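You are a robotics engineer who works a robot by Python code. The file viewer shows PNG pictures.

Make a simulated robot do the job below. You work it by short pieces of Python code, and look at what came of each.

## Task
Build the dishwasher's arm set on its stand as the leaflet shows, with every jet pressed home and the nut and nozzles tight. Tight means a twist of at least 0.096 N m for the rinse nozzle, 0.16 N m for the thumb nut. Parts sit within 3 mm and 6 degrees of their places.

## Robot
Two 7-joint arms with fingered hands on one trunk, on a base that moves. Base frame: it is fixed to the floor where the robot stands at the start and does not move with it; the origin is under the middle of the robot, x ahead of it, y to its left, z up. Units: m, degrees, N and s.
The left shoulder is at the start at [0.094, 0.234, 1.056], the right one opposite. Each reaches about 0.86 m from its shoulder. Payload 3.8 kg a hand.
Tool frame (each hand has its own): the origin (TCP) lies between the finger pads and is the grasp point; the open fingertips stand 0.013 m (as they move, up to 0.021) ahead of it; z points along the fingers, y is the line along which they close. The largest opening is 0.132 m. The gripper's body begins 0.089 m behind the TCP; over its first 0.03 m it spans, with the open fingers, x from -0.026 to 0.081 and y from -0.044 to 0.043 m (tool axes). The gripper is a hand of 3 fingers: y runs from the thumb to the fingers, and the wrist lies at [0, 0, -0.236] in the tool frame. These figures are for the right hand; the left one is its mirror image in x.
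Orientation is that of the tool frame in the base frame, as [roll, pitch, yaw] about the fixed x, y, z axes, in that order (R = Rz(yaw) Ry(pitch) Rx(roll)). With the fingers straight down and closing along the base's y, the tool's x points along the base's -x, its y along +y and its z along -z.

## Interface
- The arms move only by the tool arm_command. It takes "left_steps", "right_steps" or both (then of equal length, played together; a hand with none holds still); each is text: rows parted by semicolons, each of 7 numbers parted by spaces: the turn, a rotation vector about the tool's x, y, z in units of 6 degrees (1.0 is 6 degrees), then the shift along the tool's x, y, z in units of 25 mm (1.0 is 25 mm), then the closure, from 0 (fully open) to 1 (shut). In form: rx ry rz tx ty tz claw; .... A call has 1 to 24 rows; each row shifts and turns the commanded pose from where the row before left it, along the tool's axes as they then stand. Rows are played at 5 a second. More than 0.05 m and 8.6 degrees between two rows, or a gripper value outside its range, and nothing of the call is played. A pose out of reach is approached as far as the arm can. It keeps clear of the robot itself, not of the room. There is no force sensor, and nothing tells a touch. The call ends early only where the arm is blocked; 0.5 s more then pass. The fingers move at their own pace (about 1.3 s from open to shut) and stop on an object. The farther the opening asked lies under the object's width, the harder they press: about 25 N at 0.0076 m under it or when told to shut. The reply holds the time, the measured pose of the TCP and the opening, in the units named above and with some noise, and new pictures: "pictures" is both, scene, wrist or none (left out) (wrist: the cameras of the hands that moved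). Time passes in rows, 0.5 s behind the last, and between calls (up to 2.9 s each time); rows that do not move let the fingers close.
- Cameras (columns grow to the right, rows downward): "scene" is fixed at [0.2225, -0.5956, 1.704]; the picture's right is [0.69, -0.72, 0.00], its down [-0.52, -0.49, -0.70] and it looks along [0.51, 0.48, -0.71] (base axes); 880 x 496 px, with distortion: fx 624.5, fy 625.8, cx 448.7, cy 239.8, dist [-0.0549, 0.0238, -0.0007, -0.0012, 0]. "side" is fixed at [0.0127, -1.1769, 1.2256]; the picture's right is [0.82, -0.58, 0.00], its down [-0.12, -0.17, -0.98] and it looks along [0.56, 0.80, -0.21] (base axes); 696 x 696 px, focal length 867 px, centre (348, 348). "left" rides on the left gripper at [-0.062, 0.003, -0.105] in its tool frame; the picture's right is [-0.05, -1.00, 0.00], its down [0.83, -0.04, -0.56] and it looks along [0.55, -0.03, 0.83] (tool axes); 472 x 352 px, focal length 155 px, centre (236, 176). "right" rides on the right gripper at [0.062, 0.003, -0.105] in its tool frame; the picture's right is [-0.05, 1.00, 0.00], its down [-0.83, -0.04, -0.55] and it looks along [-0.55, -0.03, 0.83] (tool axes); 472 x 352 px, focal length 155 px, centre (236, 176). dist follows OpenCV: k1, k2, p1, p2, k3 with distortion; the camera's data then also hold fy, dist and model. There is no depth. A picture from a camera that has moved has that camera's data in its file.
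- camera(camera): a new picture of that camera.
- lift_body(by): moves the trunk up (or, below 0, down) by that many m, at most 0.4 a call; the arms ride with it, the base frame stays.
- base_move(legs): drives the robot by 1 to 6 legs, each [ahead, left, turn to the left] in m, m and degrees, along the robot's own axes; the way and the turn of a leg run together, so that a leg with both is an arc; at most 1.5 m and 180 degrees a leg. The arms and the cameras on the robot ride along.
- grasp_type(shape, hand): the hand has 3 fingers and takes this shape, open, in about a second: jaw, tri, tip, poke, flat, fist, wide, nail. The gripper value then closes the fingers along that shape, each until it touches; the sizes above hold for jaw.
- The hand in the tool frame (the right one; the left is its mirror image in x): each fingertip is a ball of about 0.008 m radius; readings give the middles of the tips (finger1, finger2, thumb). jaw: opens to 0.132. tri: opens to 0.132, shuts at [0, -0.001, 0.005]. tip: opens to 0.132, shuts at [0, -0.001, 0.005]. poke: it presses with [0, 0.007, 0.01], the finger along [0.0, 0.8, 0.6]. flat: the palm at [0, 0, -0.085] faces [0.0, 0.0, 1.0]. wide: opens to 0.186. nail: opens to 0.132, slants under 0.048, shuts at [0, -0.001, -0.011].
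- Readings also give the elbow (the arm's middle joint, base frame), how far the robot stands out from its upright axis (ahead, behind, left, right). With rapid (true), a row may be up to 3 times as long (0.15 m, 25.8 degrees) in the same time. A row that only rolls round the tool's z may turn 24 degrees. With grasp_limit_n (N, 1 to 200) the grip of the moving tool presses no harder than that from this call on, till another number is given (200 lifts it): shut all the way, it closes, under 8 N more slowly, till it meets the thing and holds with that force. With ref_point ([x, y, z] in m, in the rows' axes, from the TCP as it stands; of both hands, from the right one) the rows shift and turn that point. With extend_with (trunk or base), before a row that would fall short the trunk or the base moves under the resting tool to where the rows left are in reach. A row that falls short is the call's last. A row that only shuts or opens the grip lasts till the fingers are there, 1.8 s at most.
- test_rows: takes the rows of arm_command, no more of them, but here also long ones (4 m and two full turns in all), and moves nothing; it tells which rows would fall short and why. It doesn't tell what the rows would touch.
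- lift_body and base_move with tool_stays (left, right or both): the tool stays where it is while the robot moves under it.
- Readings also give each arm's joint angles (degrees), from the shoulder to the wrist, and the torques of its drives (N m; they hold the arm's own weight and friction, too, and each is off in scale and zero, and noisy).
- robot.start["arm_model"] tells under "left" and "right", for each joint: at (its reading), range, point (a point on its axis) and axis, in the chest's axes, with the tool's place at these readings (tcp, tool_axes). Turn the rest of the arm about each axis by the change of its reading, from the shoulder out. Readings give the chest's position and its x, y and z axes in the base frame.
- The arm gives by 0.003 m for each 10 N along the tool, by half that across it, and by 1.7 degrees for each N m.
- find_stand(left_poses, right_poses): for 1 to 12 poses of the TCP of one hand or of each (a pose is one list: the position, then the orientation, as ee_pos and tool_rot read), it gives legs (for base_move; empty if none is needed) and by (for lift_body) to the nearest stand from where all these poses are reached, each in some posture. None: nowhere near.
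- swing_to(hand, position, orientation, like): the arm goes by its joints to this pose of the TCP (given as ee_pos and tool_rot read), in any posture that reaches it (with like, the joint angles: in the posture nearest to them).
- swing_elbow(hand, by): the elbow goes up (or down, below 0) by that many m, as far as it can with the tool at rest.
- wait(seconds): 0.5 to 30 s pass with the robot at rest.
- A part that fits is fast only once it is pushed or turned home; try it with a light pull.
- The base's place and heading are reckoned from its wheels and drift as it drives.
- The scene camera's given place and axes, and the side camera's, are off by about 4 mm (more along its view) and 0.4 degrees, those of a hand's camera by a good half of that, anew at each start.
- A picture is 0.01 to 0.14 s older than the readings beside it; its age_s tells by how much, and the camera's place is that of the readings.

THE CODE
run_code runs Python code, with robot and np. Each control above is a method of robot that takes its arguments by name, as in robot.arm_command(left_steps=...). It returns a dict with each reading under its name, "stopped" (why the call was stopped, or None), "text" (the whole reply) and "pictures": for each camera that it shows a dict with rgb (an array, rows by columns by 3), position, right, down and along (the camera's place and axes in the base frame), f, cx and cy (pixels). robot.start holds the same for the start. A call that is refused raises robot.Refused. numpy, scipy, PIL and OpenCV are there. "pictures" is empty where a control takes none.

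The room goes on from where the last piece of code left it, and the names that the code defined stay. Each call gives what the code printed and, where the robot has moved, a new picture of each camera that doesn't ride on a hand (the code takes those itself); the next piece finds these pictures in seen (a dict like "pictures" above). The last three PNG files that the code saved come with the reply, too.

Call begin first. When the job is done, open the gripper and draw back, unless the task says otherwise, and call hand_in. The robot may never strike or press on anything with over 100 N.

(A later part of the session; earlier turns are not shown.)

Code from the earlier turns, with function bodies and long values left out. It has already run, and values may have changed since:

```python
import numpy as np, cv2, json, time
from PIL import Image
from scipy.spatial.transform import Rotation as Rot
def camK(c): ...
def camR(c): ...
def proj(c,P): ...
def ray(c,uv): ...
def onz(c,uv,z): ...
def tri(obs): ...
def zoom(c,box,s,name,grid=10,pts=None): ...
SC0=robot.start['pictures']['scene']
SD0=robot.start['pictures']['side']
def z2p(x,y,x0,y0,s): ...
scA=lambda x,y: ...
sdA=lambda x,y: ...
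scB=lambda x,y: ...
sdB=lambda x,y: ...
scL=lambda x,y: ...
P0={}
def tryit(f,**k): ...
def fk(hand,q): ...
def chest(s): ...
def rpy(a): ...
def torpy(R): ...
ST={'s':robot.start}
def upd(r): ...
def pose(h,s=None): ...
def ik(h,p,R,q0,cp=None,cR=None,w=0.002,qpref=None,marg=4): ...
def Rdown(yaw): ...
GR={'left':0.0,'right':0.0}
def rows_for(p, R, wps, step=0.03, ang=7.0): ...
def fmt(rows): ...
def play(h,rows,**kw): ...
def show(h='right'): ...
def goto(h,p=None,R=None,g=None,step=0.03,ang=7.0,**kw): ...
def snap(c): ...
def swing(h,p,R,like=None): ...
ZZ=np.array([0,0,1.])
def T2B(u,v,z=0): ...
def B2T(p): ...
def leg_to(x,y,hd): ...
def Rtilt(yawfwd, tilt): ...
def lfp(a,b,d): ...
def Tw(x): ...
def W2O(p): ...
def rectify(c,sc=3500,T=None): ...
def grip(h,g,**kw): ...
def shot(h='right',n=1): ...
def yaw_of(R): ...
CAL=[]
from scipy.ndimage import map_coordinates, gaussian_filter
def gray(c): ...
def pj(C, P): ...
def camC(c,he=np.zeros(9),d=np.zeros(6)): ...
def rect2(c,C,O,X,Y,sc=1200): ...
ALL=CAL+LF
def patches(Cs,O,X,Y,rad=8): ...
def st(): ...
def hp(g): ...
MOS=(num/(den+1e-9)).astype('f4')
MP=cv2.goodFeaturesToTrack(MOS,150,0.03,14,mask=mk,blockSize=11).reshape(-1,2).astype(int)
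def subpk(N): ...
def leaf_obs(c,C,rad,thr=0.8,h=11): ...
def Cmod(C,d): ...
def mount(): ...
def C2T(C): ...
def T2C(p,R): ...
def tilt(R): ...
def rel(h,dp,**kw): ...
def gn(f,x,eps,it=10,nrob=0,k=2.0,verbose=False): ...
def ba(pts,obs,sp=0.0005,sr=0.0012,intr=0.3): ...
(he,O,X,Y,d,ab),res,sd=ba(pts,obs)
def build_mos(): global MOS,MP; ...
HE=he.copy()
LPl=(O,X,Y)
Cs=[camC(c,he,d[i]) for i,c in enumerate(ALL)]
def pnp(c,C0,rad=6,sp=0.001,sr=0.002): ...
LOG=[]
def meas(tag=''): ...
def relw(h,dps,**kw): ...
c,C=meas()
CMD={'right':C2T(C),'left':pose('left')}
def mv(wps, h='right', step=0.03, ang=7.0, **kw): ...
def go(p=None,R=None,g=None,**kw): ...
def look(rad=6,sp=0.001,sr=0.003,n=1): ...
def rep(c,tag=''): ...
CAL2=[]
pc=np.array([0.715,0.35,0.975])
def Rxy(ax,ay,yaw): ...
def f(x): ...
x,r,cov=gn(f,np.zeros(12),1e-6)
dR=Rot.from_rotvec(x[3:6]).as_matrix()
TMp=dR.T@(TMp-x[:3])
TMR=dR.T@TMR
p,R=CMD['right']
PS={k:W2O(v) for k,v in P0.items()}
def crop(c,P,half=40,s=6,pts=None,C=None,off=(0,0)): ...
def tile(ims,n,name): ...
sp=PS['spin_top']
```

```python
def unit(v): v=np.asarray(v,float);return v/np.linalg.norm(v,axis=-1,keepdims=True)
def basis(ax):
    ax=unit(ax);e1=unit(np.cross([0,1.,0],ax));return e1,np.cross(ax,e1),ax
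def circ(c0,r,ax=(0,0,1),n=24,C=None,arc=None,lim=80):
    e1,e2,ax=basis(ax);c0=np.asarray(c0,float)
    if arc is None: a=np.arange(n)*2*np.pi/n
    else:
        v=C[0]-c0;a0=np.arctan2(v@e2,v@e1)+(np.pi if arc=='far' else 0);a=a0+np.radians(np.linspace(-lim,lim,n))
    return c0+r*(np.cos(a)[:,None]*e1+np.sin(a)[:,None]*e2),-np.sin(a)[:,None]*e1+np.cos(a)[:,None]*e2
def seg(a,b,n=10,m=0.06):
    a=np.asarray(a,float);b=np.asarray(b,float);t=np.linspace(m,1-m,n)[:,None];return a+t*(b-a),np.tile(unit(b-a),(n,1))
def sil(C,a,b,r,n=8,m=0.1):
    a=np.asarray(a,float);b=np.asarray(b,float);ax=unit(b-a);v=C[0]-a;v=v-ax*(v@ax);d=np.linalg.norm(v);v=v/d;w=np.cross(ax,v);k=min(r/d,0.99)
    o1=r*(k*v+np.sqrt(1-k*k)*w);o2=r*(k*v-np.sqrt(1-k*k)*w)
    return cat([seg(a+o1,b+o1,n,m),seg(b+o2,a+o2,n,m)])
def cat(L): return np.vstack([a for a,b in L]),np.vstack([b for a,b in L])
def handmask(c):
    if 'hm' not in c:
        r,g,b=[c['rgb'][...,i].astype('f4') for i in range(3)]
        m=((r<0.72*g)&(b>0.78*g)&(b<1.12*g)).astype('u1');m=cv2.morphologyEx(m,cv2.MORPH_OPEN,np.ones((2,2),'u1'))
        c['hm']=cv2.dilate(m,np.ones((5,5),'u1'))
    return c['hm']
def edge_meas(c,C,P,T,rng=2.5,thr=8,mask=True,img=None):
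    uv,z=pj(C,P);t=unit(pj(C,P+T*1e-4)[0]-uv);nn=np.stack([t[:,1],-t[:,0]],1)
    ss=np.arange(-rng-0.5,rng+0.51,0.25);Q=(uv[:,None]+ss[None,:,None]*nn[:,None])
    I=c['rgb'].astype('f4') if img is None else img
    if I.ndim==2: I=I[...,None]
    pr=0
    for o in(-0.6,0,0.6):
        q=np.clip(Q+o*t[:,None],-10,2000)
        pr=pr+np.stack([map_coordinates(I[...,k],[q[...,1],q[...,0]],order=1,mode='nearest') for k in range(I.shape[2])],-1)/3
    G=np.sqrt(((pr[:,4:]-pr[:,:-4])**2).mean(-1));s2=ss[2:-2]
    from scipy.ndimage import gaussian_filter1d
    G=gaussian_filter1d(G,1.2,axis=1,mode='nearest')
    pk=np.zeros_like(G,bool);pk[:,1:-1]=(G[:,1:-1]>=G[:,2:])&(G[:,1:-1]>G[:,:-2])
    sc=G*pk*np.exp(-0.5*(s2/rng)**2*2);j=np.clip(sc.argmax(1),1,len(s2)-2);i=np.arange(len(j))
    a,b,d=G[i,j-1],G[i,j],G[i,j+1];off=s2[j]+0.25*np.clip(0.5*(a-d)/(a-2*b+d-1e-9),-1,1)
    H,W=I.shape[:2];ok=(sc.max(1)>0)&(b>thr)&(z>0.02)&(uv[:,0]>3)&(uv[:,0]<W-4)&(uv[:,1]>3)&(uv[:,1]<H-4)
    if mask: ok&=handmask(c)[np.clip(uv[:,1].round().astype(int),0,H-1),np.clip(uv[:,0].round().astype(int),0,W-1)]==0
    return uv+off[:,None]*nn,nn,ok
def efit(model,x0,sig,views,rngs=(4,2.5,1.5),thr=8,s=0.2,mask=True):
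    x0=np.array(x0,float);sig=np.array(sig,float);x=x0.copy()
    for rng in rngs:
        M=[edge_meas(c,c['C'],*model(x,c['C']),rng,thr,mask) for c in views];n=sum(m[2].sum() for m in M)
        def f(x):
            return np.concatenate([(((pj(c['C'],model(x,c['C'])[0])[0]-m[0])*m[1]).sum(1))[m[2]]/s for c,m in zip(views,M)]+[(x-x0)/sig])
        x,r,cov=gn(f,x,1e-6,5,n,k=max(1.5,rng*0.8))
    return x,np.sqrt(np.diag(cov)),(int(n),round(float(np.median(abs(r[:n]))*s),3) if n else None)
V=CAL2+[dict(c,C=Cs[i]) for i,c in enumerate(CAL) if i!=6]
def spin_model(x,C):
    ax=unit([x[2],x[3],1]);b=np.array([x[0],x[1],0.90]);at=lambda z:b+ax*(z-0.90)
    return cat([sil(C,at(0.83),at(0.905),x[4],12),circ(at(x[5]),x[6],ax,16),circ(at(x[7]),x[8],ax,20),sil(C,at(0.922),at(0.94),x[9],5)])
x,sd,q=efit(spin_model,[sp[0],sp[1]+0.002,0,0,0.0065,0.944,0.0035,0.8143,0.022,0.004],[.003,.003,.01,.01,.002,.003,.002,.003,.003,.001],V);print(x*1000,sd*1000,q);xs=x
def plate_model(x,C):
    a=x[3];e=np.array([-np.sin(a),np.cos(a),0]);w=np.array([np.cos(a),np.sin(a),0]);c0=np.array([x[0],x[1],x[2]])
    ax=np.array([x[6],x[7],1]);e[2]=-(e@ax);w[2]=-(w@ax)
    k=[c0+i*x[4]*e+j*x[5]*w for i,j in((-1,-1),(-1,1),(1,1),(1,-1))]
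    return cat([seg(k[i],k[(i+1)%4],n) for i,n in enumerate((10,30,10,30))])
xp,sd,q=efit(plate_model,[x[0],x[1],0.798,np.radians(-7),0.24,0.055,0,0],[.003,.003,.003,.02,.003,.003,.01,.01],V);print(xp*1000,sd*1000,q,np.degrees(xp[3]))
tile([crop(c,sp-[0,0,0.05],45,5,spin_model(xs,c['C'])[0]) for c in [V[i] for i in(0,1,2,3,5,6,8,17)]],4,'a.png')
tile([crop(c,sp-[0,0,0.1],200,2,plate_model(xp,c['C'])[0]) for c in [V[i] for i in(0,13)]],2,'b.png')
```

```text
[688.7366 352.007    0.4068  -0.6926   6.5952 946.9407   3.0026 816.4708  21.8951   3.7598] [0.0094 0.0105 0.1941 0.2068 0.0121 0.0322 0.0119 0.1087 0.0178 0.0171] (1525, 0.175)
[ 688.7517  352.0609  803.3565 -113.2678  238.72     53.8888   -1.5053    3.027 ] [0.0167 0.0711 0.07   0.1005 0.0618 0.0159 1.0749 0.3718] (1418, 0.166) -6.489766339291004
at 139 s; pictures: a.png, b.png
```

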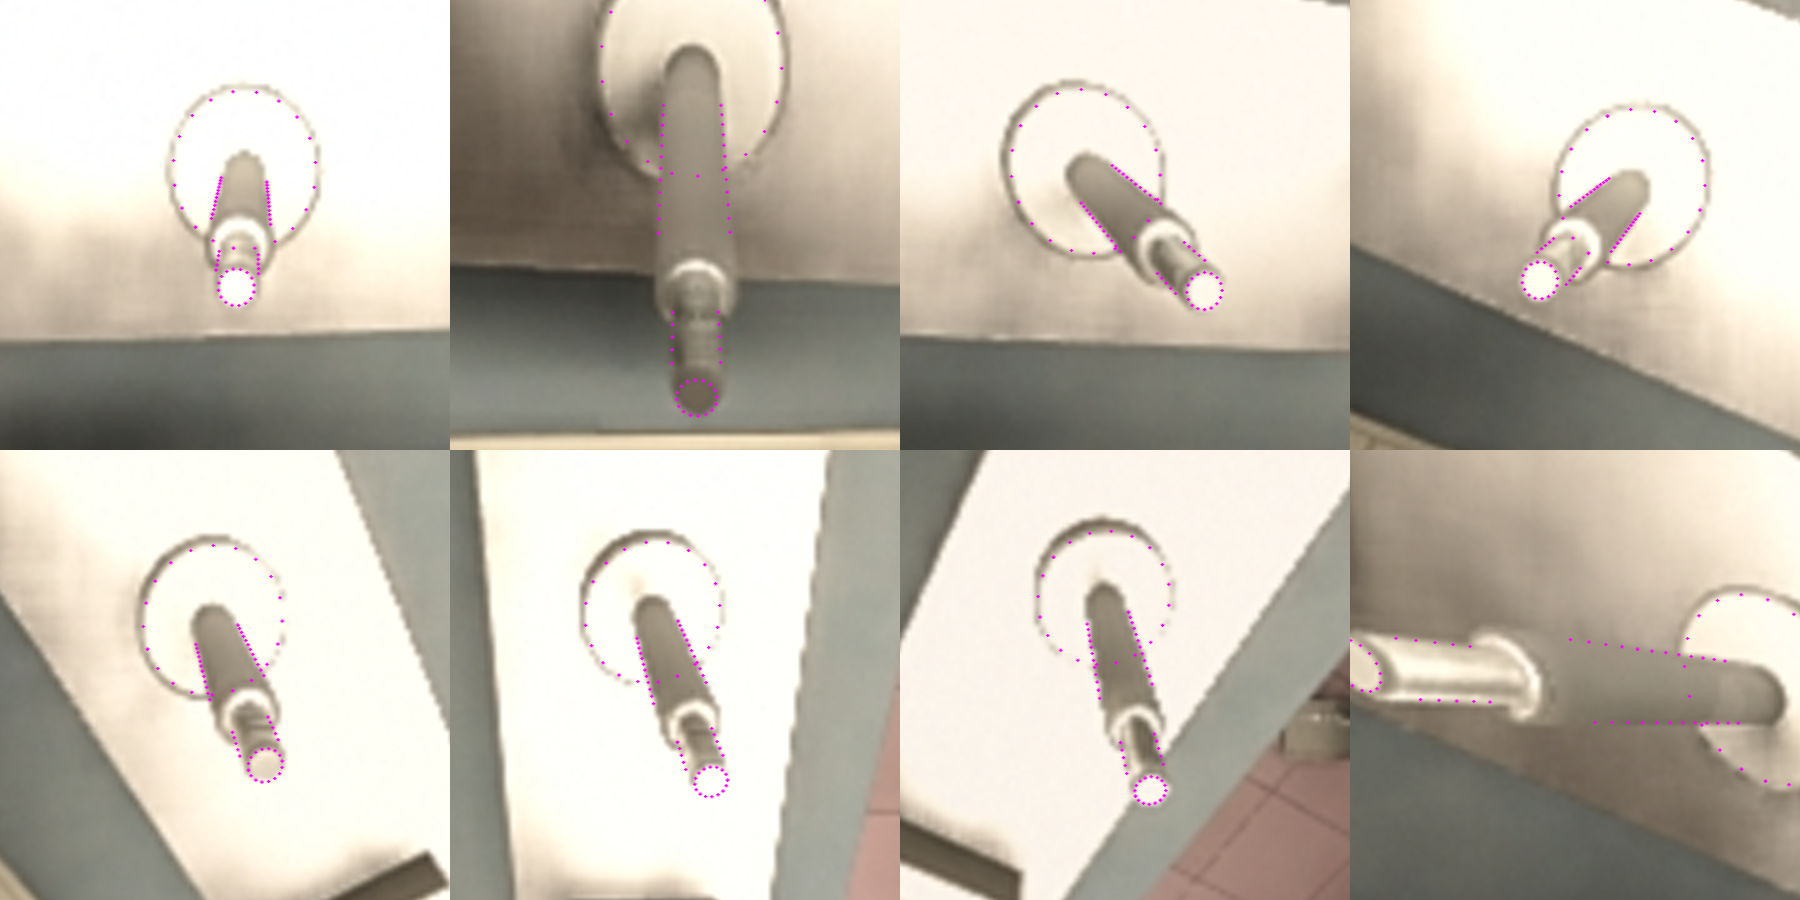

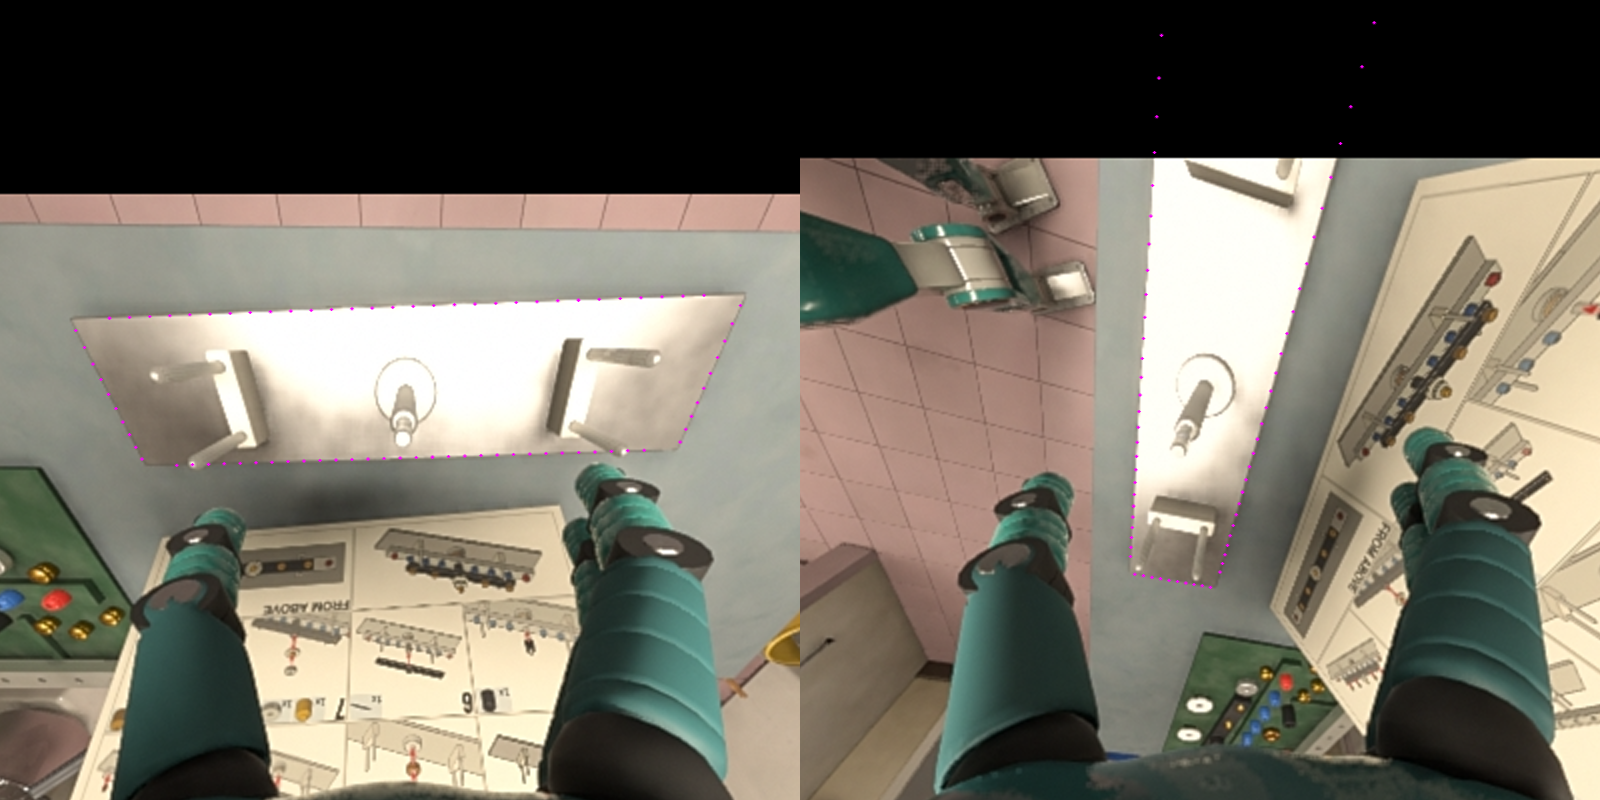

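```python
SP=np.array([xs[0],xs[1],0]);SA=np.degrees(xp[3])
def SF(w,e,z): # stand frame: w across (away from robot), e along (to the left)
    a=np.radians(SA);return SP+w*np.array([np.cos(a),np.sin(a),0])+e*np.array([-np.sin(a),np.cos(a),0])+np.array([0,0,z])
def toSF(p):
    a=np.radians(SA);d=np.array(p)-SP;return np.array([d[0]*np.cos(a)+d[1]*np.sin(a),-d[0]*np.sin(a)+d[1]*np.cos(a),d[2]])
for w,e in((-.023,.126),(.023,.126),(-.023,-.126),(.023,-.126)):
    def m(x,C): return cat([sil(C,SF(x[0],x[1],0.84),SF(x[0],x[1],0.895),x[2],10)])
    x,sd,q=efit(m,[w,e,0.004],[.002,.002,.001],V);print(x*1000,q)
def m(x,C):
    L=[]
    for sg in(1,-1):
        k=[SF(i*x[0],sg*(x[1]+j*x[2]),x[3]) for i,j in((-1,-1),(-1,1),(1,1),(1,-1))];L+=[seg(k[i],k[(i+1)%4],n) for i,n in enumerate((3,8,3,8))]
    return cat(L)
x,sd,q=efit(m,[0.03,0.126,0.007,0.8365],[.003]*4,V);print(x*1000,q)
def m2(x,C): return circ(SF(0,0,x[0]),x[1],n=10,C=C,arc='near')
print(efit(m2,[0.916,0.0066],[.003,.0005],V))
tile([crop(c,SF(0,0.126*sg,0.86),45,5,m(x,c['C'])[0]) for c,sg in [(V[i],sg) for i in(0,1,17,16) for sg in(1,-1)]],4,'a.png')
go((0.60,0.36,0.99),Rdown(400));go(R=Rdown(300));go(R=Rdown(200));go(R=Rdown(180));go((0.56,0.365,0.88),Rtilt(-6,20))
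c=look();rep(c);Image.fromarray(crop(c,SF(-0.055,0,0.795),60,8)[::-1,::-1]).save('b.png')
go((0.58,0.36,1.0),Rdown(200));show()
```

```text
[-22.6975 125.1316   3.6592] (389, 0.128)
[ 23.0903 125.0556   3.6787] (370, 0.119)
[ -22.9344 -125.1925    3.796 ] (311, 0.182)
[  22.6548 -125.3597    3.8844] (342, 0.169)
[ 31.6876 125.2141   8.0199 834.6712] (748, 0.174)
(array([0.9176, 0.0055]), array([0.0001, 0.    ]), (241, 0.2))
 [560. 365. 880.] [ 19.49  -2.05 174.  ] n 0 cam-cmd [-0.  0.  0.] [ 0. -0.  0.]
right [0.6421, 0.3559, 1.0731] [173.4, -13.7, -154.5] open 0.1319 q [148.8, 82.5, -116.5, 99.7, -47.7, 94.4, 123.4] elb [0.5231, 0.1161, 1.3029]
at 153 s; pictures: scene, side, a.png, b.png
```

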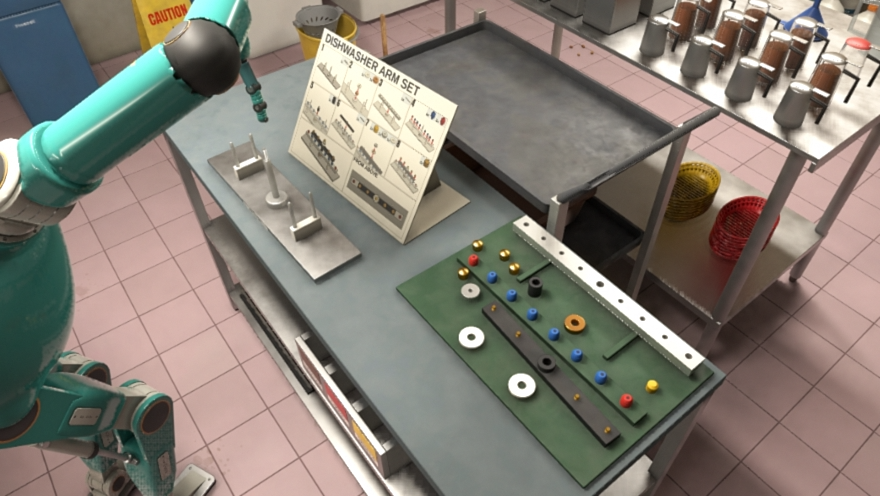

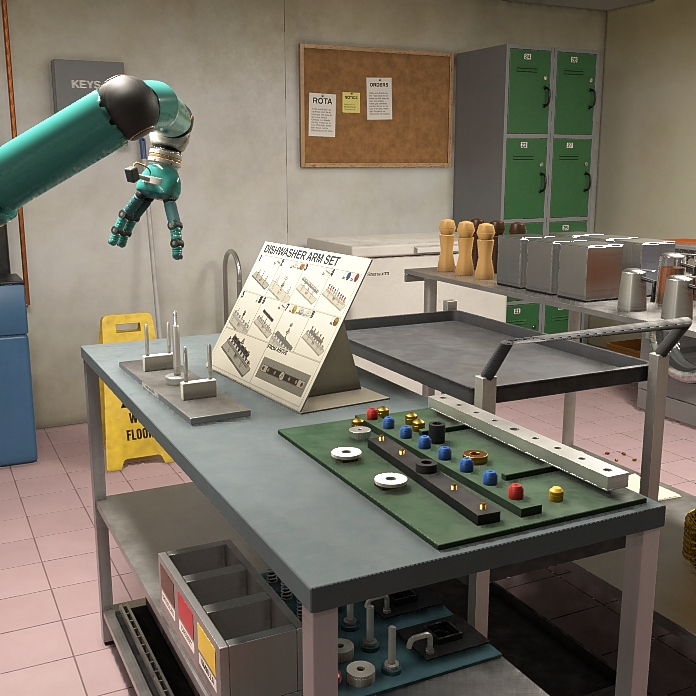

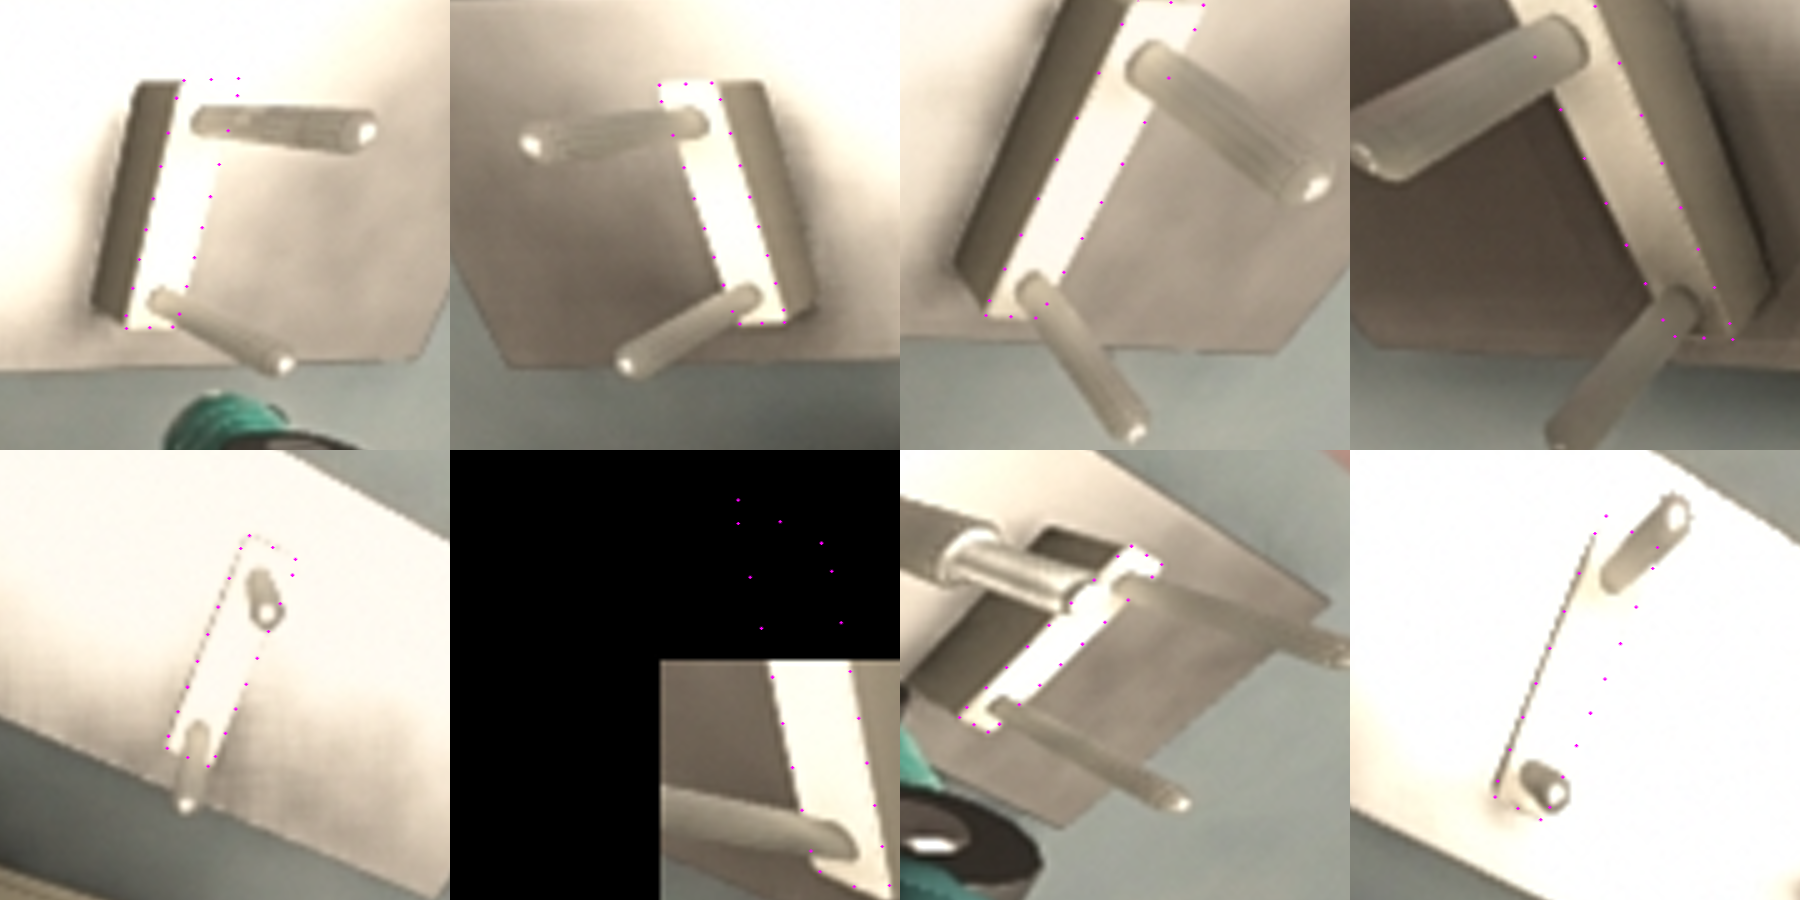

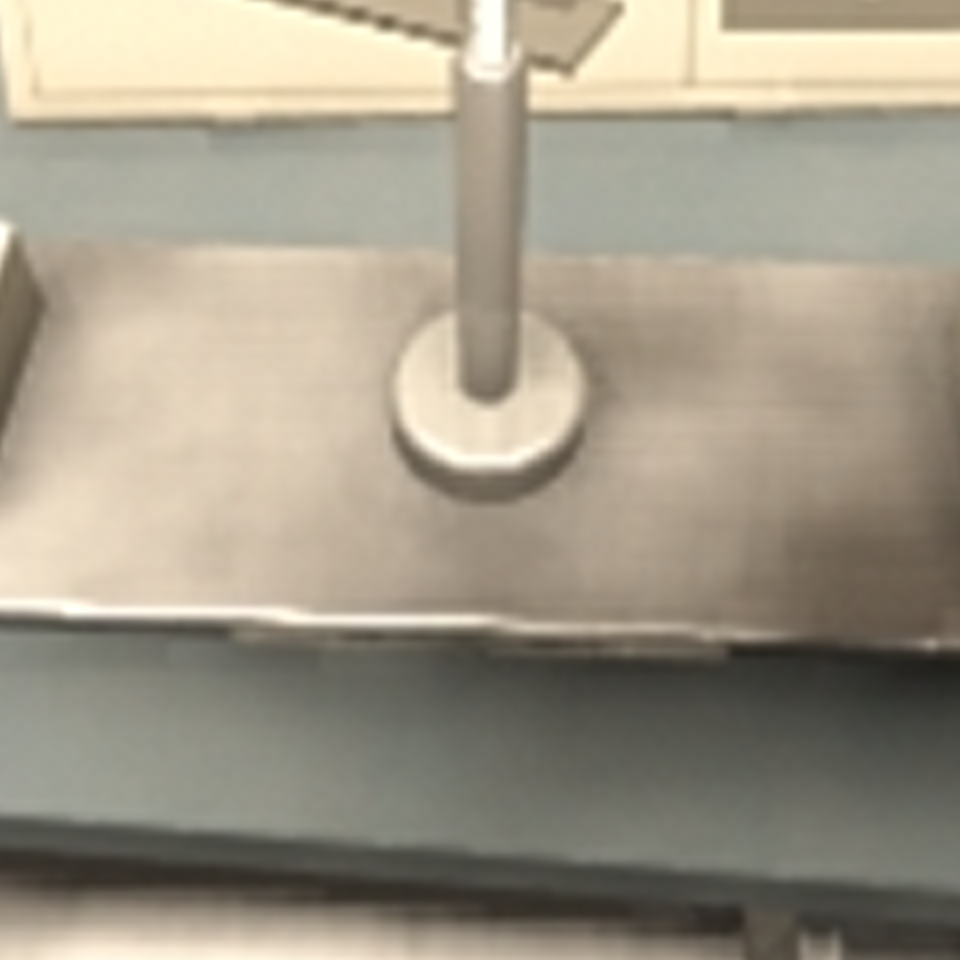

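```python
print(c['tp'],torpy(c['tR']),c['q']);print(ST['s'].keys());print(ST['s']['text'][:300])
p0,R0=pose('right')
print(robot.test_rows(right_steps=fmt(rows_for(p0,R0,[((0.56,0.365,0.88),Rtilt(-6,20),0)])))['text'])
for i in range(7): pass
q,e,ea=ik('right',(0.68,0.33,1.02),Rdown(200),[96,81,-55,105,-79,101,130],w=0.02);print(q,e)
r=swing('right',(0.68,0.33,1.02),Rdown(200),q);show()
CMD['right']=(np.array([0.68,0.33,1.02]),Rdown(200));c=look(8,0.003,0.006);rep(c)
```

```text
[0.5914 0.3594 0.9637] [-179.7    4.6  178.8] [168.3, 81.8, -146.7, 133.8, -72.0, 60.0, 172.3]
dict_keys(['stopped', 'text', 'time_s', 'left_ee_pos', 'left_tool_rot', 'left_opening', 'left_shape', 'left_fingertips', 'left_joint angles', 'left_joint torques', 'left_elbow', 'right_ee_pos', 'right_tool_rot', 'right_opening', 'right_shape', 'right_fingertips', 'right_joint angles', 'right_joint torques', 'right_elbow', "right joints allow a turn about the tool's z of", 'trunk travel left (down, up)', 'robot x, y, heading', 'stands out', 'chest position', 'chest axes', 'pictures'])
time_s: 152.8
left_ee_pos: [0.2458, 0.9533, 1.089]
left_tool_rot: [179.9, 0.0, -160.3]
left_opening: 0.1321
left_shape: jaw
left_fingertips: [[-0.0129, 0.0743, 0.0059], [0.0122, 0.0738, 0.0043], [0.0002, -0.0747, 0.0041]]
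left_joint angles: [86.4, 139.9, -46.9, 127.9, -50.4, 94.3, -70.2]
left_joint 
right hand would fall short: row 6, 7, 8 (row 6: joint 7 at its end (1 is at the shoulder); short by 0.024 m and 5.0 degrees; the last pose is in reach with the trunk moved by 0.05 m; with extend_with the robot looks for a place from which the rows are in reach)
right fingertips at the last pose, as now bent (base frame): [[0.559, 0.438, 0.869], [0.581, 0.436, 0.878], [0.554, 0.29, 0.874]]
[ 95.6864  87.6715 -53.77   109.4076 -75.2319 101.286  137.409 ] 3.7622007493381544e-06
right [0.68, 0.3299, 1.0267] [179.9, 0.4, -159.9] open 0.1319 q [99.8, 88.8, -56.5, 109.7, -73.8, 101.1, 137.4] elb [0.5406, 0.0702, 1.1981]
 [ 678.97  331.42 1021.78] [  -0.06   -0.09 -159.94] n 86 cam-cmd [-1.03  1.42  1.78] [-0.09  0.06  0.06]
at 156 s; pictures: scene, side
```

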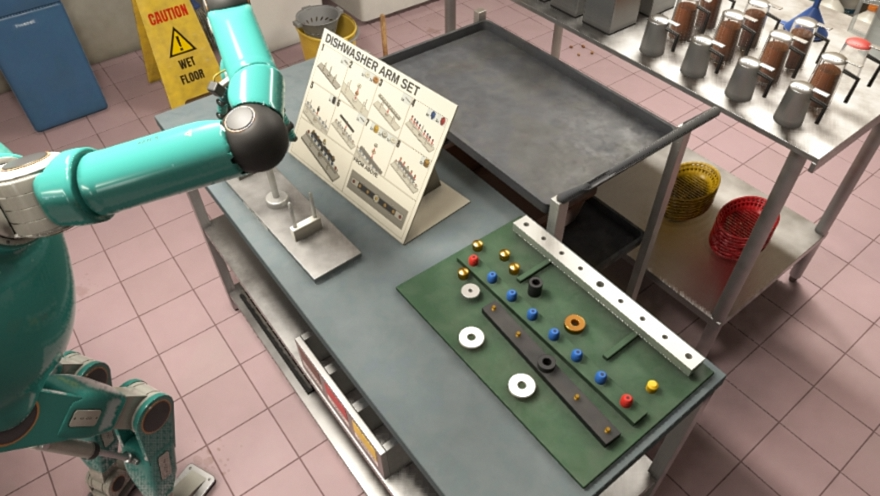

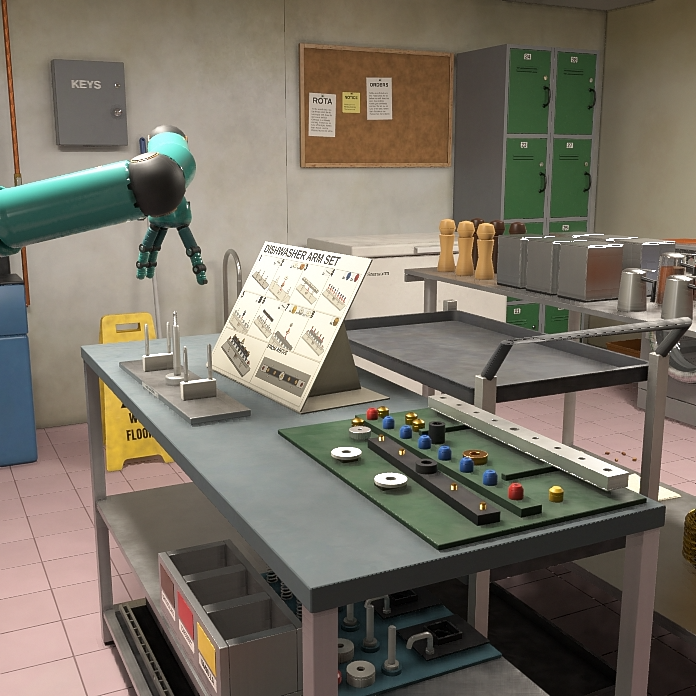

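```python
class Off(Exception): pass
OD={'R':np.eye(3),'t':np.array([-0.001,0.0015,0.0])}   # odom -> work frame S
def read(h='right'):
    p,R=pose(h);return OD['R']@p+OD['t'],OD['R']@R
def mv(wps,h='right',step=0.03,ang=7.0,tol=0.007,test=True,**kw):
    p,R=CMD[h];g=GR[h];W=[]
    for w in wps:
        w=list(w)+[None]*(3-len(w))
        p=p if w[0] is None else np.array(w[0],float);R=R if w[1] is None else w[1];g=g if w[2] is None else w[2]
        W.append((p,R,g)+tuple(w[3:]))
    rows=rows_for(*CMD[h],W,step,ang)
    for i in range(0,len(rows),24):
        ch=rows[i:i+24]
        if test:
            t=robot.test_rows(**{h+'_steps':fmt(ch)})['text']
            if 'every row is in reach' not in t: raise Off('not played: '+t)
        r=upd(robot.arm_command(**{h+'_steps':fmt(ch)},**kw));GR[h]=ch[-1][6]
        p,R=CMD[h]
        for x in ch: p=p+R@np.array(x[3:6])*0.025;R=R@Rot.from_rotvec(np.radians(x[:3])*6).as_matrix()
        CMD[h]=(p,R);pr,Rr=read(h);e=np.linalg.norm(pr-p);ea=np.degrees(Rot.from_matrix(Rr@R.T).magnitude())
        extra=[l for l in r['text'].split('\n') if not l.startswith(('time_s','left_','right_','trunk travel','robot x','stands out','chest ','right joints allow','left joints allow'))]
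        if extra: print('TEXT',extra)
        if r['stopped'] or e>tol or ea>4:
            raise Off('stopped=%s err %s mm %.1f deg'%(r['stopped'],((pr-p)*1000).round(1),ea))
    return r
def fixcmd(c):
    CMD['right']=c['T'];
def swingS(h,p,R,like=None):
    po=OD['R'].T@(np.array(p)-OD['t']);Ro=OD['R'].T@R
    if like is not None:
        like,e,ea=ik(h,po,Ro,like,w=0.02);print('ik',like.round(),round(e,4))
    r=swing(h,po,Ro,like)
    if r is None: raise Off('swing refused')
    CMD[h]=(np.array(p,float),R);return r
fixcmd(c)
def RtiltL(yawfwd,tilt): return Rot.from_euler('z',yawfwd,degrees=True).as_matrix()@Rot.from_euler('y',-tilt,degrees=True).as_matrix()@Rdown(0)
for tg,R in(((0.42,0.72,0.98),RtiltL(-10,20)),((0.55,0.44,0.87),RtiltL(-25,35)),((0.57,0.42,0.85),RtiltL(-25,45))):
    for q0 in([100,70,-55,100,-80,100,140],[100,70,-55,100,-80,100,-140]):
        q,e,ea=ik('left',tg,R,q0,w=0.02);cp,cR=chest(ST['s']);print(q.round(),round(e,4),cR@fk('left',q)[3][3]+cp)
```

```text
[ 82.  57. -26. 140. -88. 111. 153.] 0.0306 [0.3142 0.9891 1.0675]
[ 109.   44.  -52.  140.  -83.  111. -168.] 0.0791 [0.406  0.9037 1.1607]
[  97.   18.  -74.  118. -137.   86.  163.] 0.0 [0.4444 0.7949 1.0388]
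[ 132.   19. -103.  119. -128.   55. -168.] 0.0 [0.4491 0.7451 1.2295]
[  91.   16.  -78.  117. -154.   82.  164.] 0.0 [0.4328 0.789  1.0008]
[ 118.   17.  -99.  117. -147.   66. -168.] 0.0 [0.4627 0.7575 1.1447]
at 156 s; pictures: none, as the robot has not moved
```

```python
go(SF(-0.11,-0.02,0.97),Rdown(220));go(SF(-0.115,-0.02,0.845),Rtilt(40,12));show()
c=look();rep(c)
a,b=np.meshgrid(np.linspace(0.06,-0.06,1200),np.linspace(0.808,0.782,260))
Pw=SF(-0.0548,0,0)+a[...,None]*(SF(0,1,0)-SF(0,0,0))+b[...,None]*ZZ
uv=pj(c['C'],Pw)[0].astype('f4');Image.fromarray(cv2.remap(c['rgb'],uv[...,0],uv[...,1],cv2.INTER_LANCZOS4)).save('a.png')
zoom(c,(0,0,472,352),3,'b.png',0)
go(SF(-0.11,-0.02,0.99),Rdown(220))
```

```text
right [0.5728, 0.3433, 0.843] [179.8, 12.0, -140.0] open 0.1319 q [53.5, 91.7, -40.8, 143.9, -106.5, 73.5, 140.4] elb [0.4989, 0.0196, 1.1218]
 [572.72 345.43 845.77] [   9.14    7.87 -140.08] n 17 cam-cmd [0.5  0.3  0.77] [ 0.22 -0.01 -0.05]
at 160 s; pictures: scene, side, a.png, b.png
```

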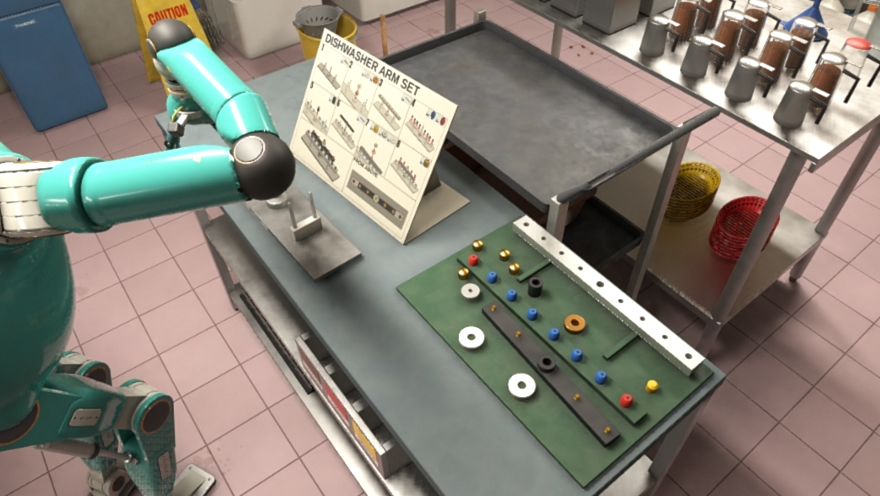

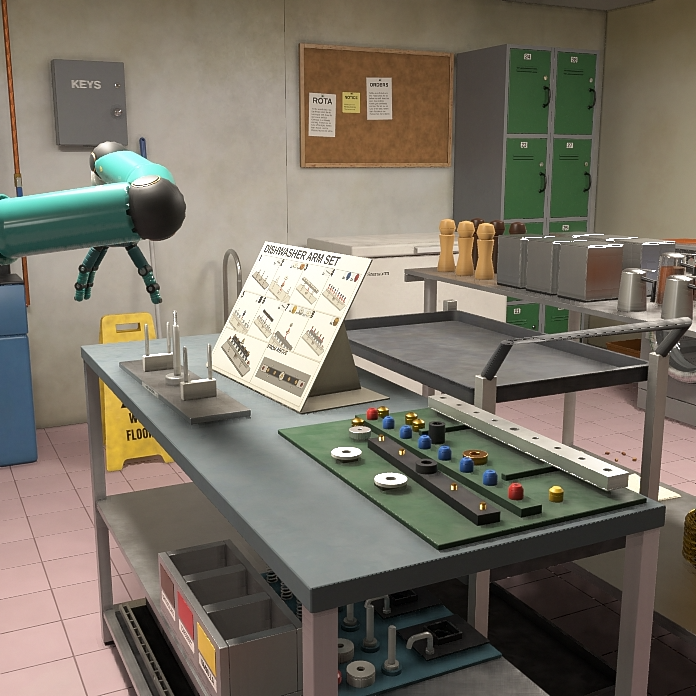

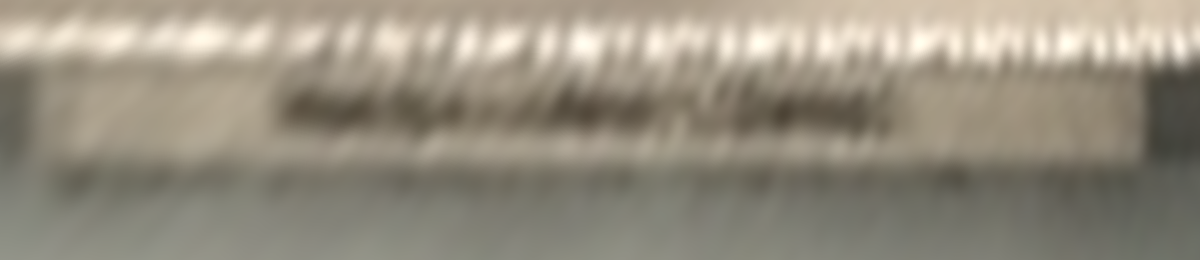

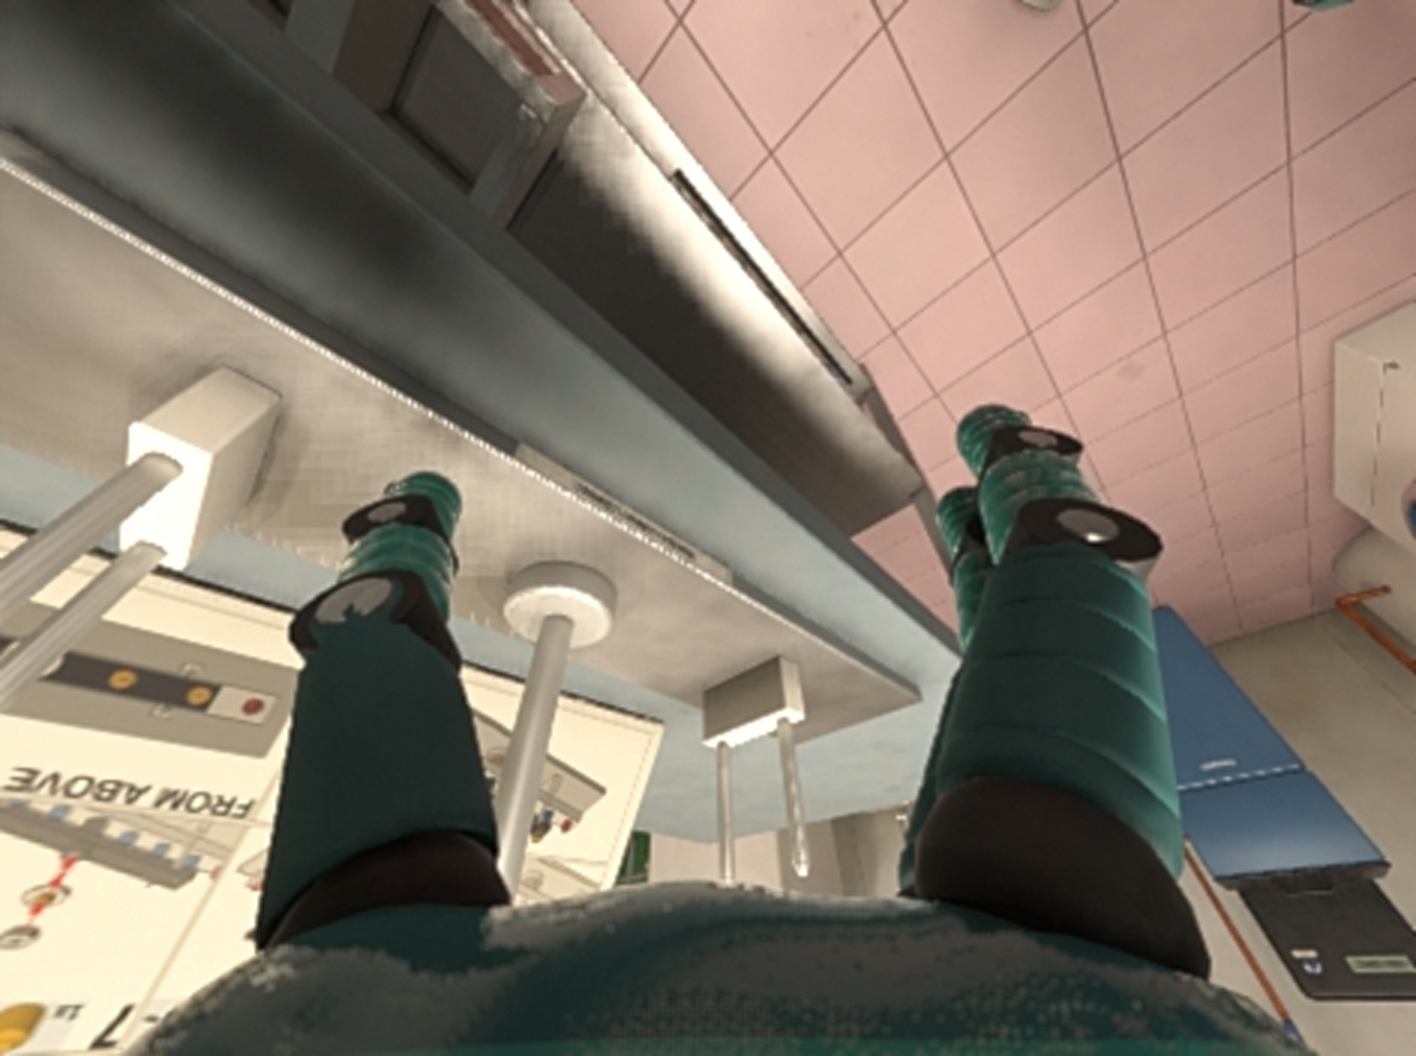

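```python
print([B2T(tri([(SC0,a),(SD0,b)])[0]) for a,b in(((297,338),(158,553)),((381,457),(221,637)))])
def drive(x,y,hd=None):
    # target in work frame S
    po=OD['R'].T@(np.array([x,y,0])-OD['t']);hdo=ST['s']['robot x, y, heading'][2] if hd is None else hd-yaw_of(OD['R'])
    b0=np.array(ST['s']['robot x, y, heading']);l=leg_to(po[0],po[1],hdo)
    legs=[[l[0],l[1],0]]+([[0,0,l[2]]] if abs(l[2])>2 else [])
    r=upd(robot.base_move(legs=legs));b1=np.array(r['robot x, y, heading'])
    if r['stopped']: print('BASE STOPPED',r['stopped'])
    Rz=Rot.from_euler('z',b1[2]-b0[2],degrees=True).as_matrix()
    for h in CMD:
        p,R=CMD[h];po=OD['R'].T@(p-OD['t']);po=Rz@(po-[b0[0],b0[1],0])+[b1[0],b1[1],0]
        CMD[h]=(OD['R']@po+OD['t'],Rz@R)
    print('base',b1,'read-cmd',((read()[0]-CMD['right'][0])*1000).round(1));return r
def base():
    b=ST['s']['robot x, y, heading'];p=OD['R']@np.array([b[0],b[1],0])+OD['t'];return p[0],p[1],b[2]+yaw_of(OD['R'])
STAND_ST=base();print(STAND_ST)
def shiftframe(dp,dyaw,c0):
    # everything believed about the robot moves by dp and turns by dyaw about c0
    Rz=Rot.from_euler('z',dyaw,degrees=True).as_matrix();c0=np.array([c0[0],c0[1],0]);dp=np.array([dp[0],dp[1],0])
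    OD['t']=Rz@(OD['t']-c0)+c0+dp;OD['R']=Rz@OD['R']
    for h in CMD: p,R=CMD[h];CMD[h]=(Rz@(p-c0)+c0+dp,Rz@R)
go(SF(-0.05,0,1.0),Rdown(200))
t=W2O(T2B(0.21,0.05));drive(t[0],t[1]);print(CMD['right'][0],B2T(CMD['right'][0]))
go(W2O(T2B(0.80,-0.13,0.95)),Rdown(185));c=shot();c['C']=T2C(*CMD['right'])
zoom(c,(0,0,472,352),3,'a.png',20,pj(c['C'],np.array([PS[k] for k in PS]))[0])
```

```text
[array([0.5451, 0.3329, 0.5126]), array([ 0.5396, -0.0412,  0.5395])]
(np.float64(0.1516), np.float64(0.4772), np.float64(19.9))
base [ 0.2142  0.0138 20.2   ] read-cmd [-0.6 -0.1 -2.7]
[ 0.7014 -0.1017  1.    ] [0.7087 0.0062 1.    ]
at 168 s; pictures: scene, side, a.png
```

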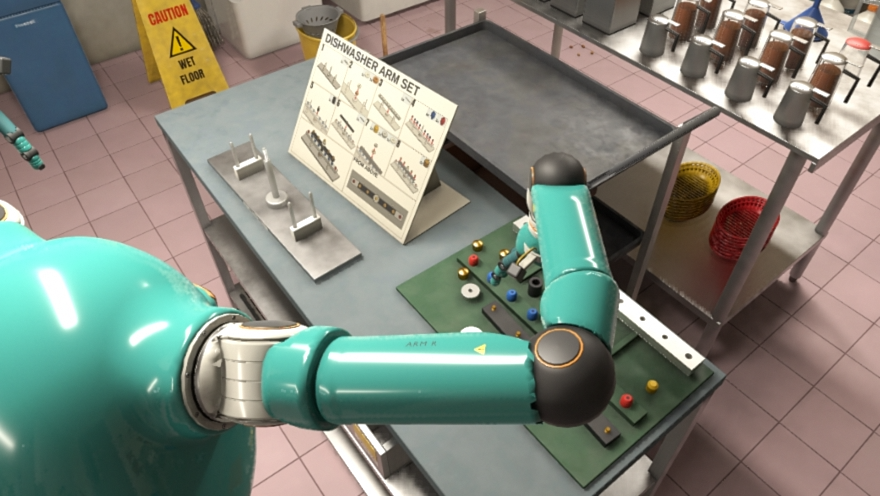

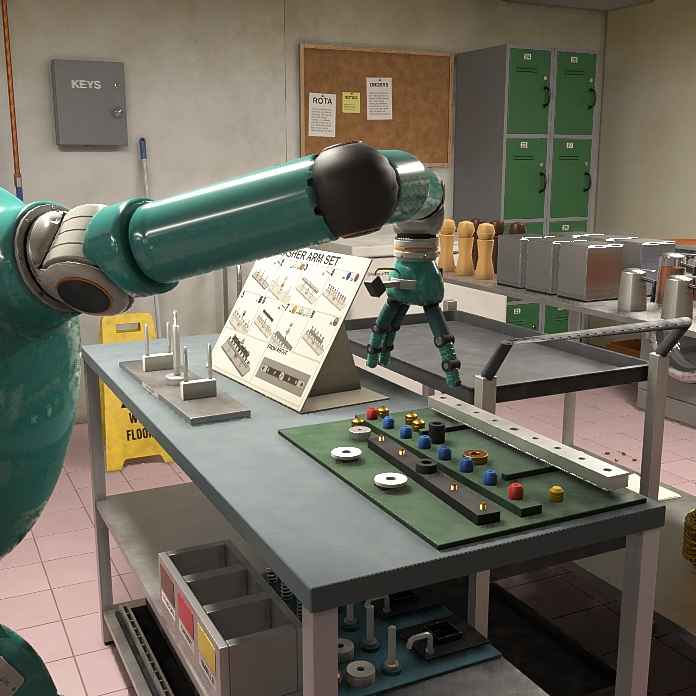

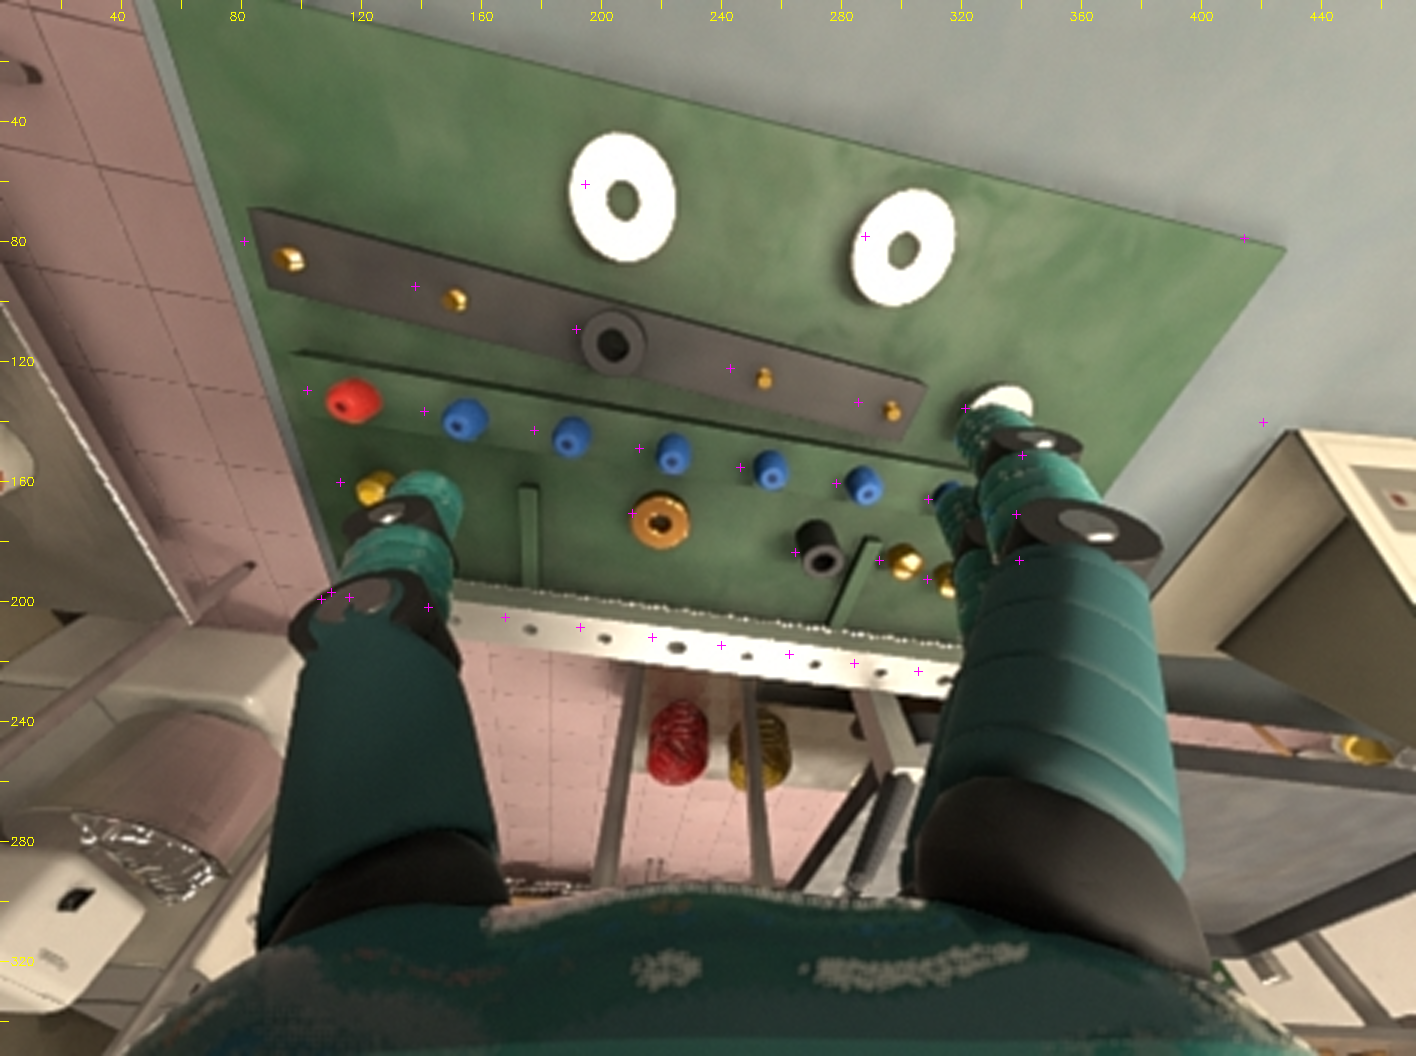

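```python
PS={k:W2O(v)+[0,0,0.0025] for k,v in P0.items()}
MAT=np.array([PS['mat_nl'],PS['mat_nr'],PS['mat_fr'],PS['mat_fr']+PS['mat_nl']-PS['mat_nr']]);MAT[:,2]=MAT[:,2].mean();print(MAT)
def green(c):
    I=c['rgb'].astype('f4');return gaussian_filter((I[...,1]-I[...,2])/(I.sum(-1)+30)*1500,0.5)
def mat_edges(): return cat([seg(MAT[i],MAT[(i+1)%4],n,0.03) for i,n in enumerate((50,30,40,30))])
def mat_fix(c,apply=True):
    C0=T2C(*CMD['right']);p0=CMD['right'][0];P,T=mat_edges();G=green(c)
    def Cx(x):
        Rz=Rot.from_euler('z',x[2]).as_matrix();return (Rz@(C0[0]-p0)+p0+[x[0],x[1],0],C0[1]@Rz.T)+C0[2:]
    # coarse search: green inside, not green outside
    cen=MAT.mean(0);N=np.cross(T,ZZ);N*=np.sign(((P-cen)*N).sum(1))[:,None];best=(-1e9,None);hm=handmask(c)
    for dx in np.arange(-0.04,0.041,0.003):
        for dy in np.arange(-0.04,0.041,0.003):
            C=Cx([dx,dy,0]);a,z=pj(C,P-N*0.004);b,_=pj(C,P+N*0.004)
            ok=(z>0.03)&(np.minimum(a,b).min(1)>0)&(np.maximum(a,b)[:,0]<471)&(np.maximum(a,b)[:,1]<351);a=a[ok].round().astype(int);b=b[ok].round().astype(int)
            k=(hm[a[:,1],a[:,0]]==0)&(hm[b[:,1],b[:,0]]==0);s=np.clip(G[a[:,1],a[:,0]]-G[b[:,1],b[:,0]],-60,60)[k].sum()
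            if s>best[0]: best=(s,[dx,dy,0])
    x=np.array(best[1],float)
    for rng in(4,2.5):
        m=edge_meas(c,Cx(x),P,T,rng,15,True,G);n=m[2].sum()
        x,r,cov=gn(lambda x:np.r_[((pj(Cx(x),P)[0]-m[0])*m[1]).sum(1)[m[2]]/0.3,x/np.array([.05,.05,.01])],x,1e-6,5,n)
    print('matfix',(x[:2]*1000).round(1),round(np.degrees(x[2]),2),n,round(np.median(abs(r[:n]))*.3,2),(np.sqrt(np.diag(cov))*1000).round(2))
    if apply: shiftframe(x[:2],np.degrees(x[2]),p0)
    c['C']=Cx(x);return x
mat_fix(c)
def shotc(n=1):
    c=shot(n=n);c['C']=T2C(*CMD['right']);c['cmd']=CMD['right'];c['T']=CMD['right'];return c
def TS(u,v,z): p=W2O(T2B(u,v,0));p[2]=z;return p
MV=[c]
for (u,v,z),y in[((0.78,-0.10,0.88),175),((0.80,-0.22,0.88),200),((0.89,-0.22,0.88),175),((0.90,-0.10,0.88),175),((0.88,0.03,0.88),175),((0.86,0.03,0.89),240),((0.87,-0.12,0.88),262),((0.80,-0.12,0.88),300),((0.84,-0.22,0.88),350),((0.85,-0.02,0.88),350),((0.86,-0.12,0.89),440)]:
    go(TS(u,v,z),Rdown(y));MV.append(shotc())
show()
tile([crop(c,c['C'][0]+c['C'][1][2]*0.1,236,1,np.array([PS[k] for k in PS]))[60:412] for c in MV],4,'a.png')
```

```text
[[ 0.7038 -0.0072  0.7935]
 [ 0.6303 -0.4915  0.7935]
 [ 0.9493 -0.54    0.7935]
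 [ 1.0228 -0.0558  0.7935]]
matfix [ -2.9 -12.7] -0.21 77 0.08 [0.05 0.1  0.36]
right [0.8322, -0.2519, 0.888] [179.9, -0.3, 80.4] open 0.1319 q [69.2, 90.2, -48.9, 91.1, -85.8, 86.0, -130.5] elb [0.5832, -0.4215, 1.1416]
at 187 s; pictures: scene, side, a.png
```

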